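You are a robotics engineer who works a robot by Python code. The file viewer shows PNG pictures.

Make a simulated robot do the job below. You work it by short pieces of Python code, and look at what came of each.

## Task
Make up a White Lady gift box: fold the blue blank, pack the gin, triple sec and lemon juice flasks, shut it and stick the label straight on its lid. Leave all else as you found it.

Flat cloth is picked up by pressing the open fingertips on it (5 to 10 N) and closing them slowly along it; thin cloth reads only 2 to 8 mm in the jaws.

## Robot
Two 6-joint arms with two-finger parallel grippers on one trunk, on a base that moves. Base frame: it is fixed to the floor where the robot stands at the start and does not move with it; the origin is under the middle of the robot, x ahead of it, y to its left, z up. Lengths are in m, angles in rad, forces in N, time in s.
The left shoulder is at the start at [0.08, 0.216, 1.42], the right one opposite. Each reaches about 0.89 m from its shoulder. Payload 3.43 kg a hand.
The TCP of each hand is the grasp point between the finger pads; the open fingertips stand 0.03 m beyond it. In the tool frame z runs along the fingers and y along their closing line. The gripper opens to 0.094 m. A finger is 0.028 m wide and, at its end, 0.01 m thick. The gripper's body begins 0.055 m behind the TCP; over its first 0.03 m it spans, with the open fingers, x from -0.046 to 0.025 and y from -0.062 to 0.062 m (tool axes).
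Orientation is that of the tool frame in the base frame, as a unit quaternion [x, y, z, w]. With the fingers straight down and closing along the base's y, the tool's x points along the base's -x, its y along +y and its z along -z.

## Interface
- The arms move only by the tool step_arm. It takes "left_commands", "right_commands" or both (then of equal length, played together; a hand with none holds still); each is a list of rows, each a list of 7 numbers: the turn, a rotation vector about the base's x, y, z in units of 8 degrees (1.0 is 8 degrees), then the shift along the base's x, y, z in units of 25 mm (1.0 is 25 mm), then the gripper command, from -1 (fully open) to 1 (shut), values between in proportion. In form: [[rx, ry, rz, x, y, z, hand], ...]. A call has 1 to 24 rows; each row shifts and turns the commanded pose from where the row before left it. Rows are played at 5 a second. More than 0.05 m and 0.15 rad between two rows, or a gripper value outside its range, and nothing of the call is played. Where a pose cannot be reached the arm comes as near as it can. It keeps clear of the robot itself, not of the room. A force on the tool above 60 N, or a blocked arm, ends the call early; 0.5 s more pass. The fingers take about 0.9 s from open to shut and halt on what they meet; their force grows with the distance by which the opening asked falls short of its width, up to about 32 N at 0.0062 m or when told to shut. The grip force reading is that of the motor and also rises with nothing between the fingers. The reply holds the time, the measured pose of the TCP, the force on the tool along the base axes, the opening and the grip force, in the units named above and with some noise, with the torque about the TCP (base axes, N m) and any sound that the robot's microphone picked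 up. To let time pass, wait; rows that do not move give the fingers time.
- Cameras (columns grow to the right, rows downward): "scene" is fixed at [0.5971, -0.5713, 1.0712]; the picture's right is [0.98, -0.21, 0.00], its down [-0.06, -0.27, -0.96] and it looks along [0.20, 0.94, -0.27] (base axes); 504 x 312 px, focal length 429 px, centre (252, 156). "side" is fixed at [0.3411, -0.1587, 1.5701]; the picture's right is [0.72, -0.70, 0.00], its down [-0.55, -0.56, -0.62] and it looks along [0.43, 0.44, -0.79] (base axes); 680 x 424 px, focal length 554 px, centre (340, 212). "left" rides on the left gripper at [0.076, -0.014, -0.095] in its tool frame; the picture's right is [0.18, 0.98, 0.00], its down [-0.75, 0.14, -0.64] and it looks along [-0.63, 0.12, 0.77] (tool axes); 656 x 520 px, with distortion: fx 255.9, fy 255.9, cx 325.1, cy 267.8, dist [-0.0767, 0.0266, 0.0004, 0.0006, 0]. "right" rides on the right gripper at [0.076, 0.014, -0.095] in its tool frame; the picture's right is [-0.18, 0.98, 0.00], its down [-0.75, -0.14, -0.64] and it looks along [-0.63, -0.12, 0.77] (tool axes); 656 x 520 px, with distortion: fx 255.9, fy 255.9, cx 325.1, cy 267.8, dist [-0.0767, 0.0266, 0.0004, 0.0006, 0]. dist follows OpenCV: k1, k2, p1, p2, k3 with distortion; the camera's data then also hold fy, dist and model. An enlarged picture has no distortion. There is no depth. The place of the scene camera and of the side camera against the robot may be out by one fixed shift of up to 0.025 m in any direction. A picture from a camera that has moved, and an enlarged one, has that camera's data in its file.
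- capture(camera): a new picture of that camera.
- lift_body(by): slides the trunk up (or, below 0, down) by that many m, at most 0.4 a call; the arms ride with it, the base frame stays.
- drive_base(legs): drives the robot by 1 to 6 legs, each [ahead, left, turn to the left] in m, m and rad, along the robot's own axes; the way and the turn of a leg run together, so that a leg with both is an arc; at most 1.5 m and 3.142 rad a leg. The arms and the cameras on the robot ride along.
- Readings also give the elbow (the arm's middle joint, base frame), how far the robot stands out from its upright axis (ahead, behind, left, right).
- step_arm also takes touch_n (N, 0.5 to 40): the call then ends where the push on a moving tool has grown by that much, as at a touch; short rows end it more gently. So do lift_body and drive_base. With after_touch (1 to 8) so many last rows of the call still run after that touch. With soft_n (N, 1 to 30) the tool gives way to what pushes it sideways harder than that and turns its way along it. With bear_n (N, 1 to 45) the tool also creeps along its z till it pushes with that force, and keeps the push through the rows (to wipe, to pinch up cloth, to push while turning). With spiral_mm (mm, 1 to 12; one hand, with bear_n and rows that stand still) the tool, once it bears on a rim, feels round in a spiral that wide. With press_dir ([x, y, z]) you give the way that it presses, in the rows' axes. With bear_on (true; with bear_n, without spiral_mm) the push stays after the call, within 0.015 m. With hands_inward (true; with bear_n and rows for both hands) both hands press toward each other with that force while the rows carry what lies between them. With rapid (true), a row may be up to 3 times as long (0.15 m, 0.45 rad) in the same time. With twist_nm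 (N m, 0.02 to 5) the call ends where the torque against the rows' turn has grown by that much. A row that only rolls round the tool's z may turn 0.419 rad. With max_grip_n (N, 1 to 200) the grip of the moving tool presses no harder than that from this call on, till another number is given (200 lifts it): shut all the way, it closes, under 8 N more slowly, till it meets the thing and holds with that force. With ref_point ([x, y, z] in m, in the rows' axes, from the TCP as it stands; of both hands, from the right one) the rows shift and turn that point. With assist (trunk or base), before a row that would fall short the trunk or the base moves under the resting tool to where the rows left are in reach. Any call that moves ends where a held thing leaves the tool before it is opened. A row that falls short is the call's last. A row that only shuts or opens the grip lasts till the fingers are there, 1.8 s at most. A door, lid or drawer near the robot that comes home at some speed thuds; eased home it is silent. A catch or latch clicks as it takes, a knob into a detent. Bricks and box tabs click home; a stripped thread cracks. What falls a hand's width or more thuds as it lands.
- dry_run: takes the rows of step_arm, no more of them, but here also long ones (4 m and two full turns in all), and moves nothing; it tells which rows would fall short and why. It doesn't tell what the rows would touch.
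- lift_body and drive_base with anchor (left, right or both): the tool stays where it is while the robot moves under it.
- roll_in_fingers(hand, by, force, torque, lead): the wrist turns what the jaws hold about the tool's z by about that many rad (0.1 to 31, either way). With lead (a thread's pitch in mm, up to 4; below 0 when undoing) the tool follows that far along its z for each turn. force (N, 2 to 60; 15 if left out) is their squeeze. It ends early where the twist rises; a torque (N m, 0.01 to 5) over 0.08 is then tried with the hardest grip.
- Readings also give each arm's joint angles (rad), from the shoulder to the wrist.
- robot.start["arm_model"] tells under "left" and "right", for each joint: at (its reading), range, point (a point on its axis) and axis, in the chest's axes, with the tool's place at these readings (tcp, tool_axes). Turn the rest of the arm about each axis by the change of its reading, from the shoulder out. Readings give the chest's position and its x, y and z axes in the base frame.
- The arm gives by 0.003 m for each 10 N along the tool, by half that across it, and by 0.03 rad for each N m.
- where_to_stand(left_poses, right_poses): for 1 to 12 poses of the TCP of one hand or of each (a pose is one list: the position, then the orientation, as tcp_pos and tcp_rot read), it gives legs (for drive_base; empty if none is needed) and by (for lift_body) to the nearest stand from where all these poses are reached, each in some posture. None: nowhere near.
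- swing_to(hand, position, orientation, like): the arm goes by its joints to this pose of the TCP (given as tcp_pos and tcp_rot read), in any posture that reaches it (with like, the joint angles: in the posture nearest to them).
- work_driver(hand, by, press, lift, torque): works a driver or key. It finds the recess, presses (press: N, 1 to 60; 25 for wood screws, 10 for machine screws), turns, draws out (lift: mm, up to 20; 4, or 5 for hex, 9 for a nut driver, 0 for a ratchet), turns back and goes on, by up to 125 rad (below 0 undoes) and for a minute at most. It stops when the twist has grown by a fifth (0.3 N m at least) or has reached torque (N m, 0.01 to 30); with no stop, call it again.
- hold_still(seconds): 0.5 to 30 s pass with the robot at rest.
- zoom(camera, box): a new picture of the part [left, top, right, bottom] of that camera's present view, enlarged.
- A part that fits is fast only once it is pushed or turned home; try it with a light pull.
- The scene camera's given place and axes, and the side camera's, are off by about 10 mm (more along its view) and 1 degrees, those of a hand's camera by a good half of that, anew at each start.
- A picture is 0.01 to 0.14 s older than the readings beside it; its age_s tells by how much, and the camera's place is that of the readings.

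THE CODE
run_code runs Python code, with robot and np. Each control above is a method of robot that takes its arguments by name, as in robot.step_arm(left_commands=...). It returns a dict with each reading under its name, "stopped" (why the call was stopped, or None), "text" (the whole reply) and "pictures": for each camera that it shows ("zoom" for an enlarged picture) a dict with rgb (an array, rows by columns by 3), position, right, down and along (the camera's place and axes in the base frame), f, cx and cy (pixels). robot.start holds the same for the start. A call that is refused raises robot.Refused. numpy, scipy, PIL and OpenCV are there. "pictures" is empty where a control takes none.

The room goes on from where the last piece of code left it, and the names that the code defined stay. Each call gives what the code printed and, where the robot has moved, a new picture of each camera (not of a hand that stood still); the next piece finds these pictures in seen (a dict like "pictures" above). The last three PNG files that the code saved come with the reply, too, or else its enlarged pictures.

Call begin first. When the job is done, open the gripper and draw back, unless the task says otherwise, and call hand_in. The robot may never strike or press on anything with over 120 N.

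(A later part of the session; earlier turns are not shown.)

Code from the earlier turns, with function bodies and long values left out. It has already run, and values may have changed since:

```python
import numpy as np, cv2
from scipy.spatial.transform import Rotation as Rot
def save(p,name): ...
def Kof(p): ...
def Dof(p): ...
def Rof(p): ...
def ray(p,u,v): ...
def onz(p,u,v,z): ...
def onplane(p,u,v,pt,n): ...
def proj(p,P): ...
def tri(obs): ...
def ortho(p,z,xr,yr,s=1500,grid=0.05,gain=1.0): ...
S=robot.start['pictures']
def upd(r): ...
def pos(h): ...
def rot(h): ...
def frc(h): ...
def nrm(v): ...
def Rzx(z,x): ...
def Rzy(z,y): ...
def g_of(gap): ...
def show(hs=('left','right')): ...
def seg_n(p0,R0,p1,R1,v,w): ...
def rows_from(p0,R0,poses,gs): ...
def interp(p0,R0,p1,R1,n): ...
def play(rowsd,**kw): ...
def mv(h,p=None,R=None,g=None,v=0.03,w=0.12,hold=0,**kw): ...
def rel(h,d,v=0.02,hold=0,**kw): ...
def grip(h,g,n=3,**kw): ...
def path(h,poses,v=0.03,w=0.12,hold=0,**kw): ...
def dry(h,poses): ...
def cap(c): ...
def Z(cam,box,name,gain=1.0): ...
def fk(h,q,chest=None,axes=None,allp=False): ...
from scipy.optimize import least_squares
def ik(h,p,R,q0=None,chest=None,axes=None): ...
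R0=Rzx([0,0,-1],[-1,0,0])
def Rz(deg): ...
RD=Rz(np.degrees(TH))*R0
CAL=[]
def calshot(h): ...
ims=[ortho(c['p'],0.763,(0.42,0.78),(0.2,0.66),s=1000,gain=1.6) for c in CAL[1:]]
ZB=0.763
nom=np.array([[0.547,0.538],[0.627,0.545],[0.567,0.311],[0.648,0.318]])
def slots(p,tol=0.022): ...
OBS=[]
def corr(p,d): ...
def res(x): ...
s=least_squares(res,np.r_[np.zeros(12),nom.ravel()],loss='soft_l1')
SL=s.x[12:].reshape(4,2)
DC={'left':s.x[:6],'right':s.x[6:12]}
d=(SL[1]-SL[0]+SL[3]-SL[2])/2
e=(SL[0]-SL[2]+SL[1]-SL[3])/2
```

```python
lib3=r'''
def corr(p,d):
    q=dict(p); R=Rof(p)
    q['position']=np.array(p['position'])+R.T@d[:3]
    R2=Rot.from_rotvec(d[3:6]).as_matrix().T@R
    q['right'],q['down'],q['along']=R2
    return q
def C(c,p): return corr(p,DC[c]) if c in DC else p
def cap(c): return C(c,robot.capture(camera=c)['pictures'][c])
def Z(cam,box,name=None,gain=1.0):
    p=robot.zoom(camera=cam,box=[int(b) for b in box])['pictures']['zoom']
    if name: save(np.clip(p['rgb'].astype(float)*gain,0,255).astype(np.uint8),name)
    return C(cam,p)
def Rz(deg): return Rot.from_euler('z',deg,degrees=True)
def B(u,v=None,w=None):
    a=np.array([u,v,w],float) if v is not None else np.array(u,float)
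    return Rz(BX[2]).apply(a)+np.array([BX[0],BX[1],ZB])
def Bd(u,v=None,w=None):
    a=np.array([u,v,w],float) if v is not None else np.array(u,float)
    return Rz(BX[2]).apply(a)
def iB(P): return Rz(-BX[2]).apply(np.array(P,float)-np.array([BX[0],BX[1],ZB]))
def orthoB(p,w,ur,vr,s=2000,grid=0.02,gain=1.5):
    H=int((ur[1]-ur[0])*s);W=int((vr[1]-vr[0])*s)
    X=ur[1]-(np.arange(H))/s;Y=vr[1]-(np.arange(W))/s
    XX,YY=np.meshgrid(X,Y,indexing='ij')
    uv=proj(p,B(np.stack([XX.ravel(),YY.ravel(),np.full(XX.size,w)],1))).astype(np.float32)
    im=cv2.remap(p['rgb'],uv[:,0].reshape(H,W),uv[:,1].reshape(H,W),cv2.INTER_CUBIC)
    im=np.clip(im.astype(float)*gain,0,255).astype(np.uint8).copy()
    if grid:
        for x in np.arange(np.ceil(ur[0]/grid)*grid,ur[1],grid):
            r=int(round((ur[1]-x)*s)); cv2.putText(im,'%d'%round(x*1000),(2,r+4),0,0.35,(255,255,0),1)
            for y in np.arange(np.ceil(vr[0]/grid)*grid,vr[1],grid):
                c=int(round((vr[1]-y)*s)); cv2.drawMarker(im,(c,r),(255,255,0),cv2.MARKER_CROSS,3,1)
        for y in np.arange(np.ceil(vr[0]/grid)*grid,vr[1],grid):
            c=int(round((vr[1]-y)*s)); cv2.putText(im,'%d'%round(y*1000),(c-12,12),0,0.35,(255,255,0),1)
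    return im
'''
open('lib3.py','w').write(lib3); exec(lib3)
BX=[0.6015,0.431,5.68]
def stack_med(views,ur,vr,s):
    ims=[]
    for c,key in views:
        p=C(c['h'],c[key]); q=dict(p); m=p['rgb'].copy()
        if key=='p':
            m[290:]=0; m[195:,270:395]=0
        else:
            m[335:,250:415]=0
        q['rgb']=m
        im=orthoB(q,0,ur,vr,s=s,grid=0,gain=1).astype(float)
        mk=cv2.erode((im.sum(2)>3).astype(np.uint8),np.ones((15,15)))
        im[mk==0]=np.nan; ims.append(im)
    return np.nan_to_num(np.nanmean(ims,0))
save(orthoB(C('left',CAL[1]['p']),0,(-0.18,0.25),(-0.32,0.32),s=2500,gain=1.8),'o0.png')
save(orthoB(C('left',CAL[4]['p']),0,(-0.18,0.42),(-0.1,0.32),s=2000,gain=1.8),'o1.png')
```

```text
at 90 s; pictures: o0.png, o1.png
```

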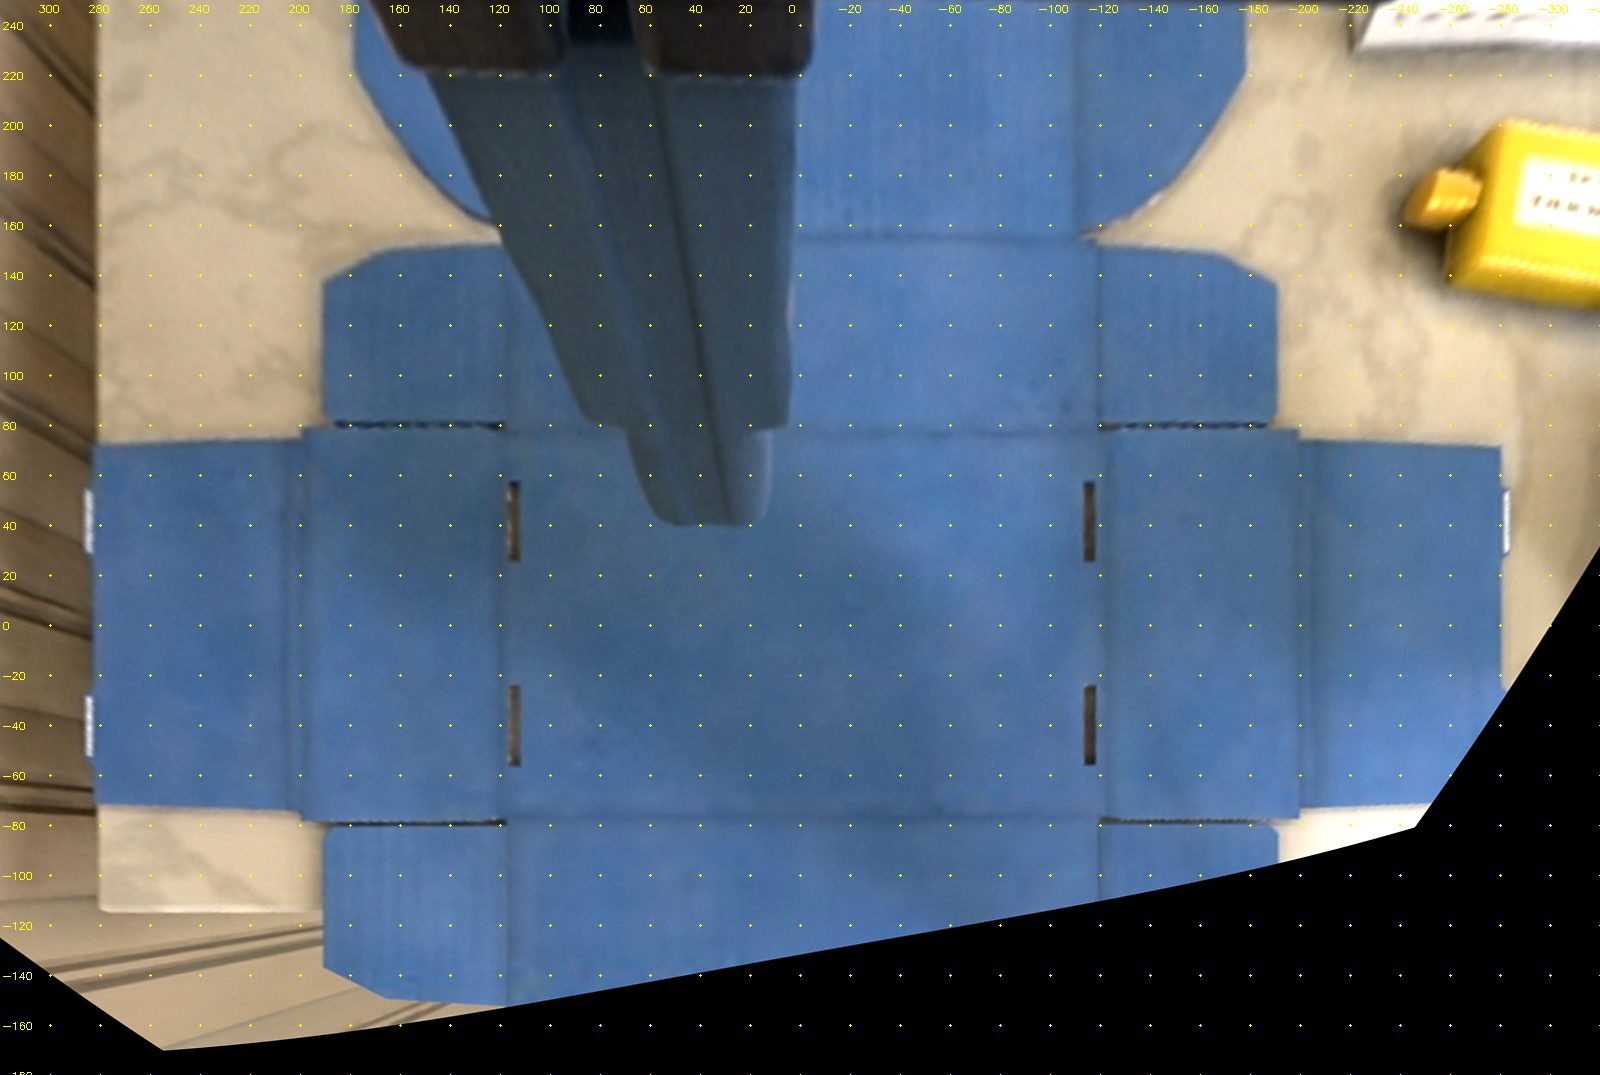

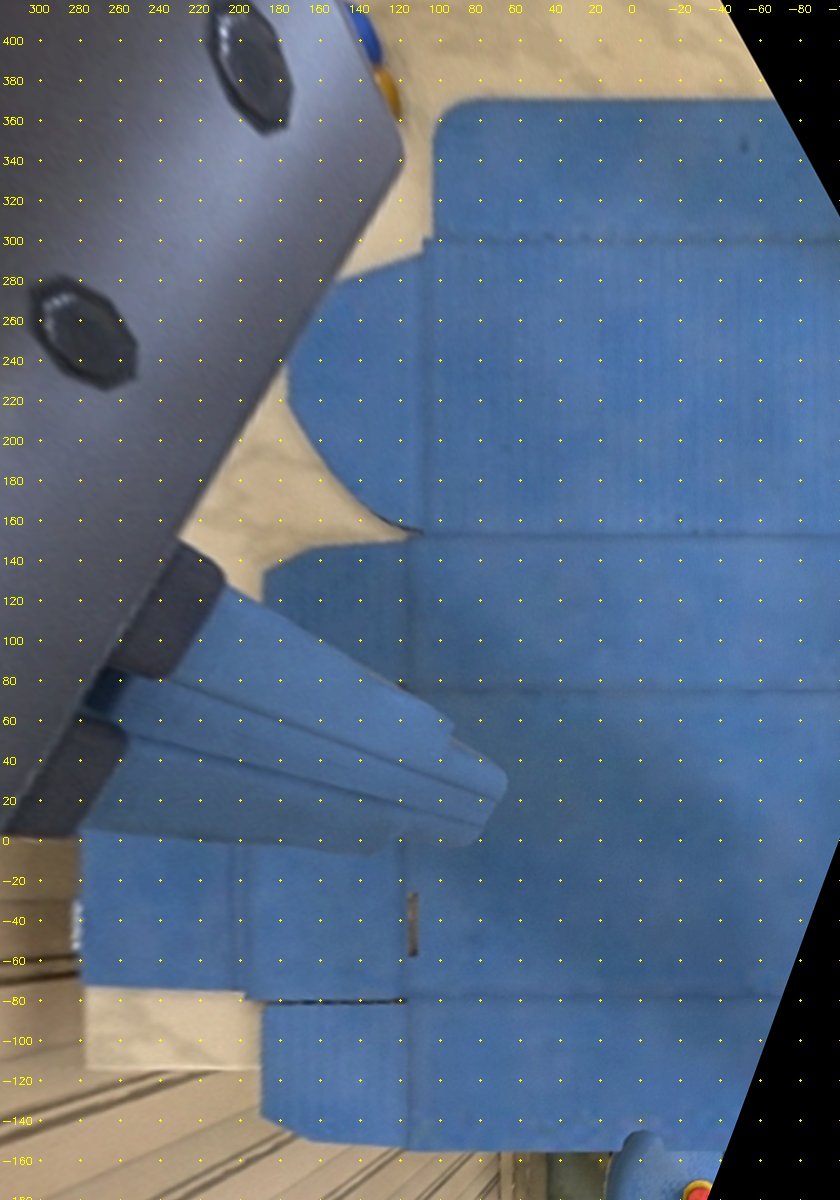

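```python
lib4=r'''
def _T(pt,ax,deg):
    M=np.eye(4); R=Rot.from_rotvec(nrm(ax)*np.radians(deg)).as_matrix(); pt=np.array(pt,float)/1000
    M[:3,:3]=R; M[:3,3]=pt-R@pt; return M
HZ=-1.5
PAN={}
def _pan(n,par,pt,ax,poly): PAN[n]=(par,pt,ax,np.array([[a,b,0] for a,b in poly],float)/1000)
_pan('base',None,None,None,[(-77,-122),(-77,122),(77,122),(77,-122)])
_pan('F','base',(-77,0,HZ),(0,1,0),[(-77,-118.5),(-77,118.5),(-154,118.5),(-154,10),(-145,4),(-145,-4),(-154,-10),(-154,-118.5)])
_pan('K','base',(77,0,HZ),(0,-1,0),[(77,-118.5),(77,118.5),(154.5,118.5),(154.5,-118.5)])
_pan('lid','K',(154.5,0,HZ),(0,-1,0),[(154.5,-109.5),(154.5,109.5),(302,109.5),(302,-109.5)])
_pan('tuck','lid',(302,0,HZ),(0,-1,0),[(302,-104),(302,104),(353,104),(366,98),(372,85),(372,-85),(366,-98),(353,-104)])
for s,t in ((1,'L'),(-1,'R')):
    _pan('eF'+t,'F',(0,s*118.5,HZ),(s,0,0),[(-80,s*118.5),(-80,s*187),(-84,s*191),(-137,s*191),(-149.5,s*165),(-152.5,s*118.5)])
    _pan('eK'+t,'K',(0,s*118.5,HZ),(s,0,0),[(80,s*118.5),(80,s*187),(84,s*191),(137,s*191),(149.5,s*165),(152.5,s*118.5)])
    _pan('w'+t,'lid',(0,s*109.5,HZ),(s,0,0),[(156,s*109.5),(160,s*122),(170,s*139),(187,s*157),(221,s*178),(272,s*178),(295,s*109.5)])
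    _pan('S'+t,'base',(0,s*122,HZ),(s,0,0),[(-78,s*122),(78,s*122),(78,s*199),(-78,s*199)])
    _pan('T'+t,'S'+t,(0,s*199,HZ),(s,0,0),[(-75,s*199),(75,s*199),(75,s*206.5),(-75,s*206.5)])
    _pan('I'+t,'T'+t,(0,s*206.5,HZ),(s,0,0),[(-75,s*206.5),(75,s*206.5),(72,s*281),(54,s*281),(53,s*284),(29,s*284),(28,s*281),(-28,s*281),(-29,s*284),(-53,s*284),(-54,s*281),(-72,s*281)])
def ptf(n,ang):
    par,pt,ax,_=PAN[n]
    if par is None: return ang.get('T0',np.eye(4))
    return ptf(par,ang)@_T(pt,ax,ang.get(n,0))
def ppt(n,ang,q):
    M=ptf(n,ang); return np.array(q,float)@M[:3,:3].T+M[:3,3]
def ppoly(n,ang): return B(ppt(n,ang,PAN[n][3]))
def drawline(im,p,P,col,closed=True,k=1):
    P=np.array(P); Q=[]
    m=len(P) if closed else len(P)-1
    for i in range(m):
        a,b=P[i],P[(i+1)%len(P)]
        uv=proj(p,a+(b-a)*np.linspace(0,1,10)[:,None])*k+(k-1)/2
        for j in range(9):
            if np.abs(uv[j:j+2]).max()<4000:
                cv2.line(im,tuple((uv[j]*16).astype(int)),tuple((uv[j+1]*16).astype(int)),col,1,cv2.LINE_AA,4)
def overlay(p,ang,gain=1.6,names=None,k=1):
    im=np.clip(p['rgb'].astype(float)*gain,0,255).astype(np.uint8).copy()
    if k!=1: im=cv2.resize(im,None,fx=k,fy=k,interpolation=cv2.INTER_CUBIC)
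    for n in (names or PAN): drawline(im,p,ppoly(n,ang),(255,60,60) if n in('base','F','K','lid','SL','SR') else (60,255,60),k=k)
    return im
'''
open('lib4.py','w').write(lib4); exec(lib4)
mv('right',[0.50,0.15,0.86],RD)
mv('right',[0.42,-0.05,0.82],RD)
mv('left',[0.40,0.58,0.80],RD)
zs=Z('side',[70,80,410,360]); zc=Z('scene',[85,125,320,240])
save(overlay(zs,{},k=2),'o0.png'); save(overlay(zc,{},k=2),'o1.png'); show()
```

```text
left p [0.4006 0.5781 0.8002] z [ 0.  0. -1.] x [-1.   -0.08 -0.  ] F [-0.2  0.2 -0.4] gap 0.0 gf 25.6 q [ 0.35 -0.19  0.    2.04  0.   -1.85 -0.35]
right p [ 0.4203 -0.0515  0.8201] z [ 0.004  0.    -1.   ] x [-1.   -0.08 -0.  ] F [-0.9 -0.7  0.8] gap 0.0 gf 25.0 q [ 0.41 -0.26  0.    2.16  0.   -1.9  -0.41]
t 95.6 stopped None ["left joints allow a turn about the tool's z of: [2.618, -3.316]"]
at 96 s; pictures: scene, right, left, side, o0.png, o1.png
```

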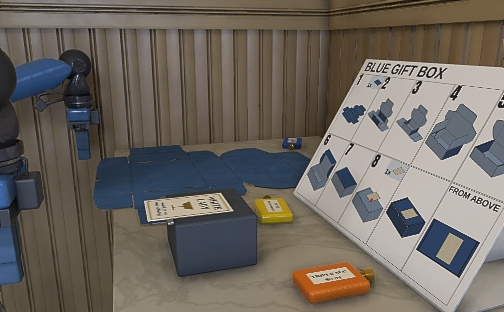

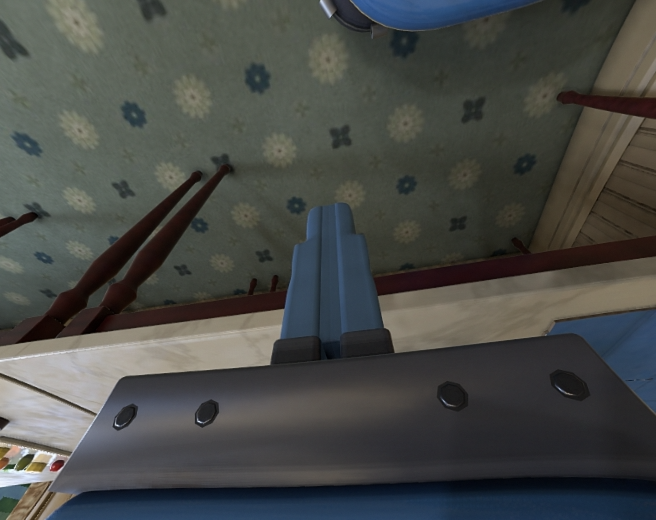

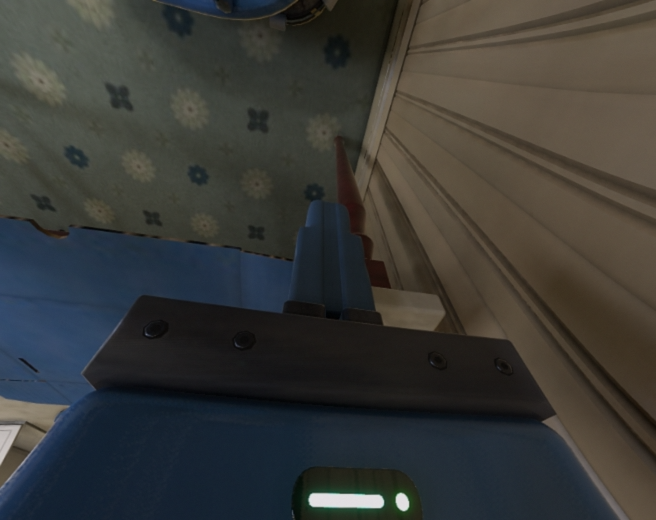

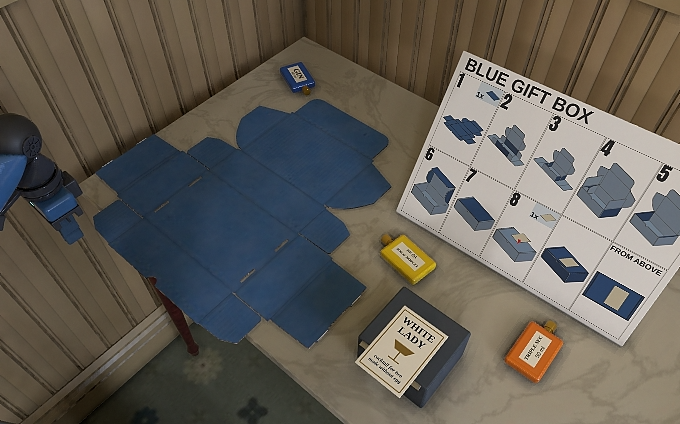

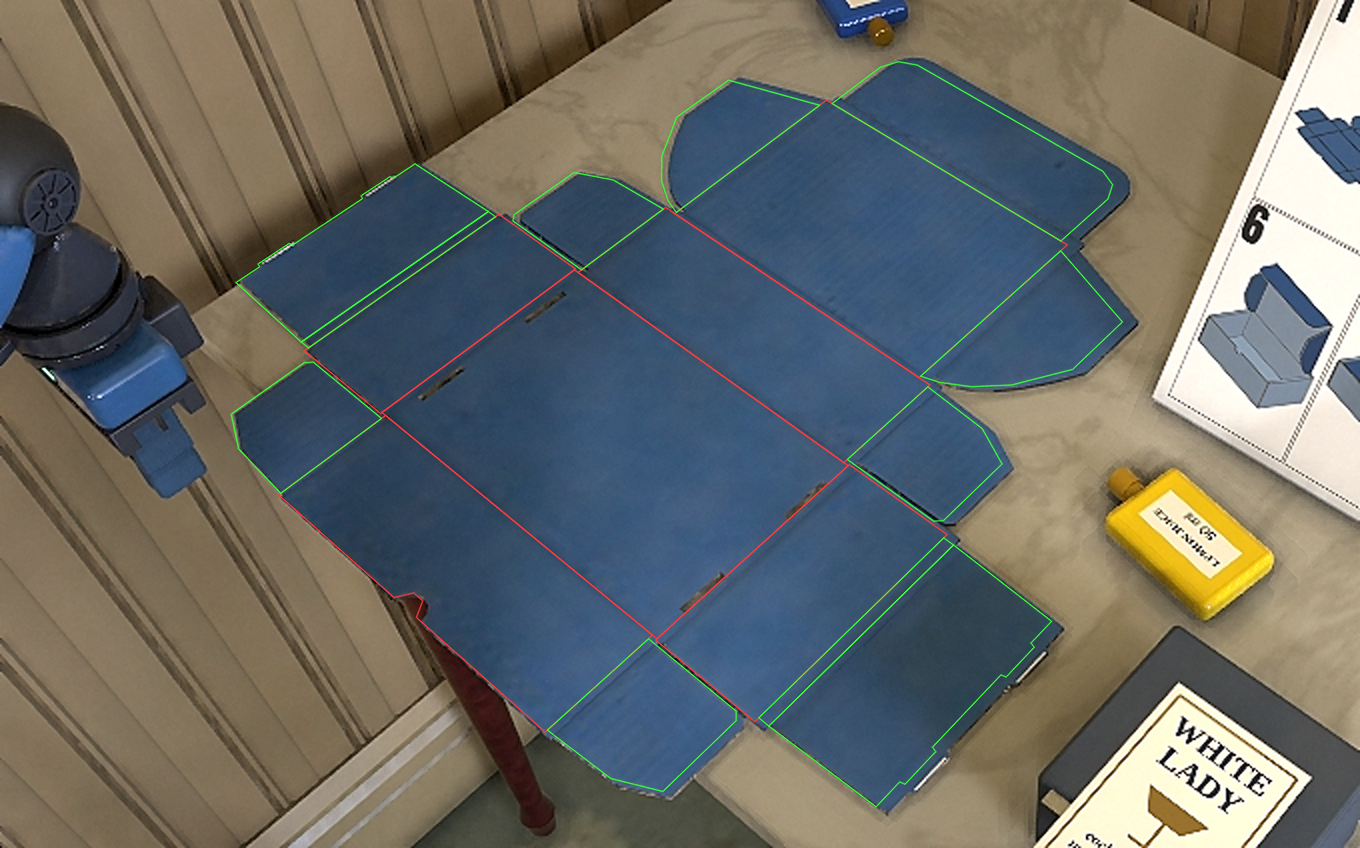

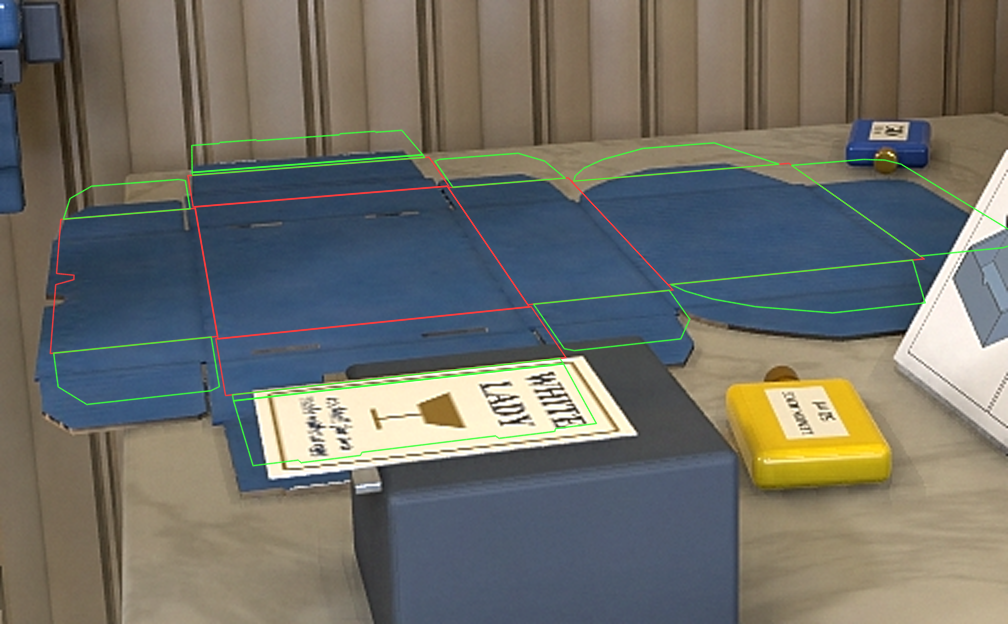

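```python
def h2(p): return (np.array(p,float)-0.5)/2
sp=[((72,281),(421,165)),((-72,281),(238,286)),((-72,-281),(888,811)),((72,-281),(1063,626)),((272,-178),(1138,322)),((272,178),(738,79)),((-41,115),(441,383)),((41,115),(546,307)),((-41,-115),(703,592)),((41,-115),(806,500)),((137,-191),(1013,467)),((-137,191),(233,416))]
cp=[((-41,115),(254,225)),((41,115),(392,214)),((-41,-115),(288,350)),((41,-115),(455,332)),((-72,-281),(240,491)),((137,-191),(693,346)),((-154,-118.5),(37,379)),((72,281),(404,151)),((-72,281),(192,166)),((272,178),(724,164))]
rA=C('right',CAL[0]['p']); rB=C('right',S['right'])
lab={'A':[(470,172),(374,188),(383,287),(455,278)],'B':[(362,274),(292,288),(324,344),(379,335)],'c':[(252,390),(269,478),(637,434),(582,357)],'s':[(355,363),(400,398),(449,335),(404,306)]}
def res(x):
    a=corr(zs,x[:6]); b=corr(zc,x[6:12]); a0=corr(S['side'],x[:6]); P=x[12:].reshape(4,3); o=[]
    for (u,v),px in sp: o+=list((proj(a,B(u/1000,v/1000,0))[0]-h2(px))/0.8)
    for (u,v),px in cp: o+=list((proj(b,B(u/1000,v/1000,0))[0]-h2(px))/0.8)
    for k in range(4):
        o+=list((proj(rA,P[k])[0]-lab['A'][k])/1.0)+list((proj(rB,P[k])[0]-lab['B'][k])/1.0)+list((proj(b,P[k])[0]-h2(lab['c'][k]))/0.8)+list((proj(a0,P[k])[0]-lab['s'][k])/0.8)
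    o+=list(x[0:3]/0.02)+list(x[3:6]/0.02)+list(x[6:9]/0.02)+list(x[9:12]/0.02)
    return np.array(o)
s=least_squares(res,np.r_[np.zeros(12),[0.57,0.058,0.84,0.578,-0.022,0.84,0.695,-0.015,0.84,0.686,0.062,0.84]],loss='soft_l1')
print(s.x[:6],s.x[6:12]); LAB=s.x[12:].reshape(4,3); print(LAB); print(res(s.x).round(1))
DC['side']=s.x[:6]; DC['scene']=s.x[6:12]
print([np.linalg.norm(LAB[i]-LAB[(i+1)%4]) for i in range(4)])
import pickle; pickle.dump(dict(DC=DC,LAB=LAB,BX=BX),open('cal.pkl','wb'))
save(overlay(C('side',zs),{},k=2),'o0.png'); save(overlay(C('scene',zc),{},k=2),'o1.png')
save(orthoB(C('side',S['side']),0.0,(-0.2,0.55),(-0.7,0.35),s=1400,grid=0.05),'o2.png')
```

```text
[-0.0024  0.0053  0.0167  0.0064 -0.0054  0.0004] [ 0.0047  0.0012  0.0256  0.0125 -0.0088  0.0004]
[[ 0.5701  0.0584  0.8382]
 [ 0.5776 -0.0173  0.8377]
 [ 0.6925 -0.0049  0.8373]
 [ 0.6848  0.0711  0.8372]]
[-0.5 -0.8  0.5 -1.7 -0.4  2.6  1.9  0.  -0.6  0.2 -0.4  0.1  0.1  1.  -0.6  0.3  0.3  0.7  0.6  0.2  1.3 -0.5  0.   0.   0.5  0.4  0.5  0.2 -1.
  0.1  0.5  0.6  0.4  2.3 -4.7 10.7  0.2 -0.6  0.7 -0.6 -0.4 -0.3 -0.7 -0.9 -0.4  0.1 -0.6 -0.9  0.  -0.2 -0.5 -1.5 -1.4  0.9  0.9 -0.7 -0.3 -0.1
 -0.4 -0.2 -0.6  0.1 -0.  -0.9  0.4 -0.4 -0.9  0.3 -1.2 -1.4 -0.1 -1.2  0.  -0.6  0.2 -2.3 -0.1  0.3  0.8  0.3 -0.3  0.   0.2  0.1  1.3  0.6 -0.4
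  0. ]
[np.float64(0.07610974368835342), np.float64(0.1155426992016735), np.float64(0.07645298053485344), np.float64(0.11537820014314301)]
at 96 s; pictures: o0.png, o1.png, o2.png
```

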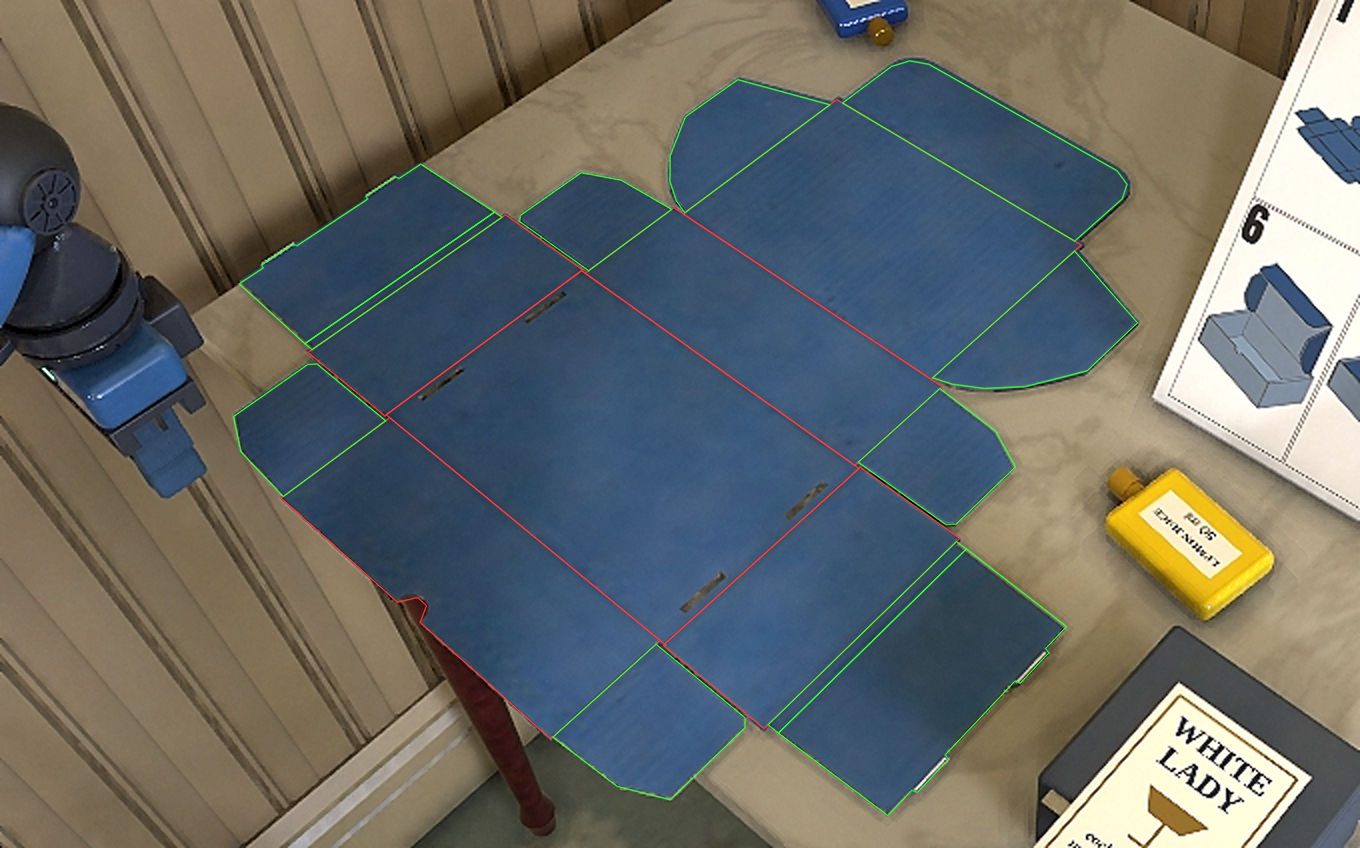

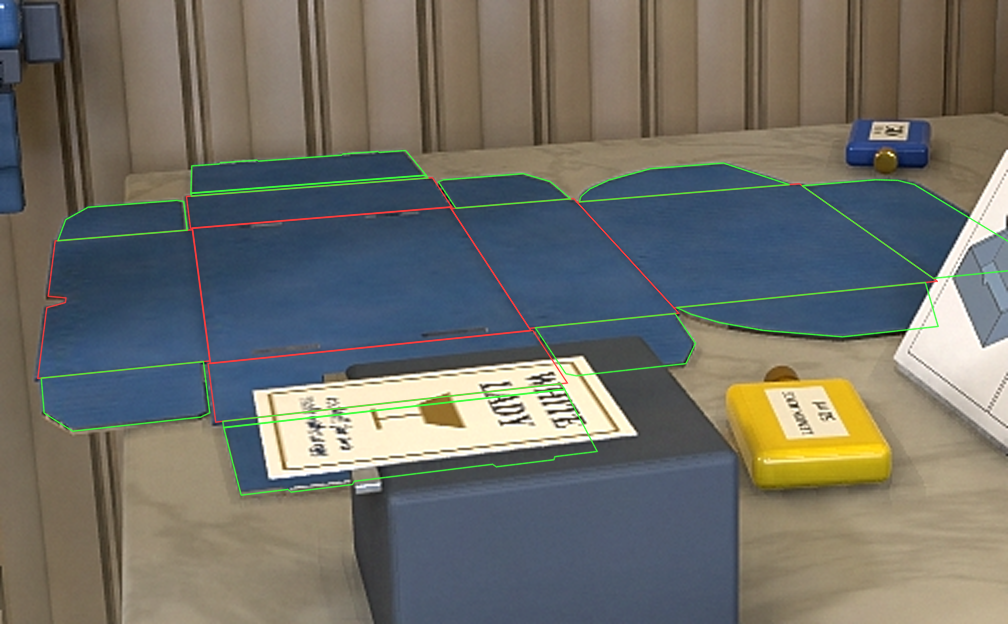

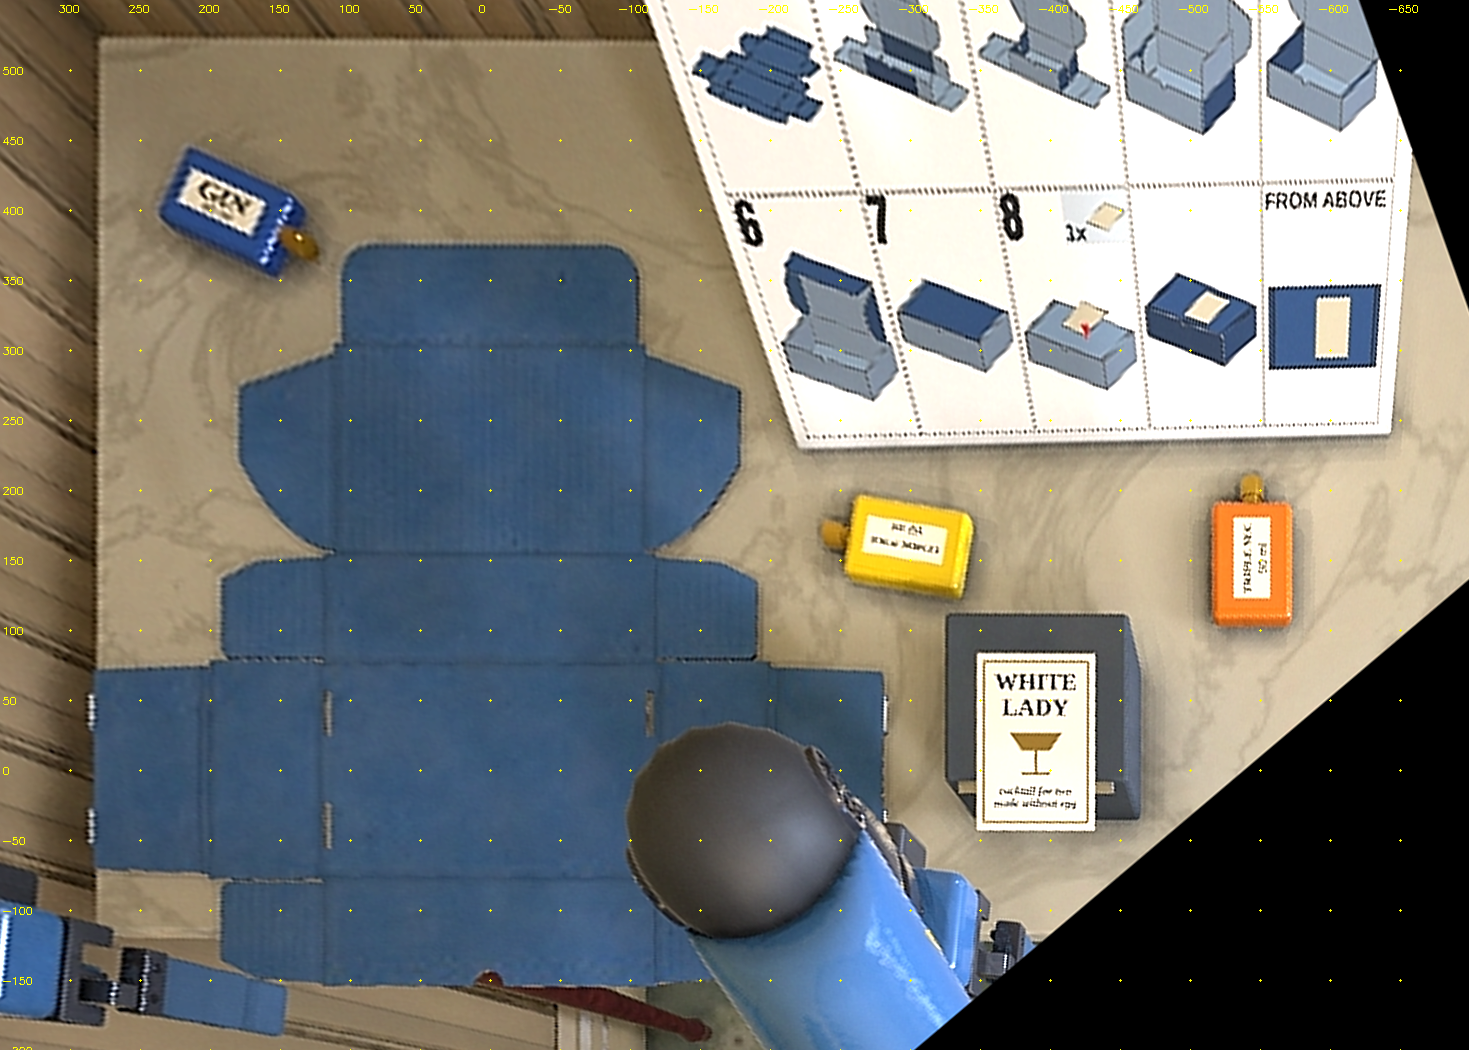

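```python
def toolview(p,h,ax,s=4000):
    P0,M=pos(h),rot(h).as_matrix()
    a=np.arange(-0.11,0.11,1/s); z=np.arange(-0.2,0.04,1/s)
    ZZ,AA=np.meshgrid(z,a,indexing='ij')
    P=P0+ZZ.reshape(-1,1)*M[:,2]+AA.reshape(-1,1)*M[:,ax]
    uv=proj(p,P).astype(np.float32)
    im=cv2.remap(p['rgb'],uv[:,0].reshape(ZZ.shape),uv[:,1].reshape(ZZ.shape),cv2.INTER_CUBIC)
    im=np.clip(im*1.5,0,255).astype(np.uint8).copy()
    for zz in range(-200,40,10):
        r=int((zz/1000+0.2)*s); cv2.putText(im,str(zz),(2,r+4),0,0.4,(255,255,0),1)
        for aa in range(-110,110,10):
            c=int((aa/1000+0.11)*s); cv2.drawMarker(im,(c,r),(255,255,0),cv2.MARKER_CROSS,3,1)
            if zz==-200: cv2.putText(im,str(aa),(c-12,14),0,0.35,(255,255,0),1)
    return im
mv('right',[0.55,-0.14,0.86],Rz(6)*R0,hold=2); show(['right'])
uv=proj(cap('scene'),pos('right')+[0,0,0.08])[0]; print(uv)
bx=[max(0,uv[0]-120),max(0,uv[1]-130),uv[0]+120,min(312,uv[1]+130)]
save(toolview(Z('scene',bx),'right',0),'o0.png')
mv('right',[0.55,-0.14,0.86],Rz(-84)*R0,hold=2)
save(toolview(Z('scene',bx),'right',1),'o1.png')
grip('right',-1,n=6)
save(toolview(Z('scene',bx),'right',1),'o2.png')
```

```text
right p [ 0.5497 -0.1391  0.8607] z [-0.002 -0.002 -1.   ] x [-0.99 -0.11  0.  ] F [ 0.3  0.9 -0.2] gap 0.0 gf 24.7 q [ 0.51  0.2   0.    1.8  -0.   -2.   -0.54]
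t 97.4 stopped None ["right joints allow a turn about the tool's z of: [3.491, -2.443]"]
[106.5622 174.1578]
at 103 s; pictures: scene, right, side, o0.png, o1.png, o2.png
```

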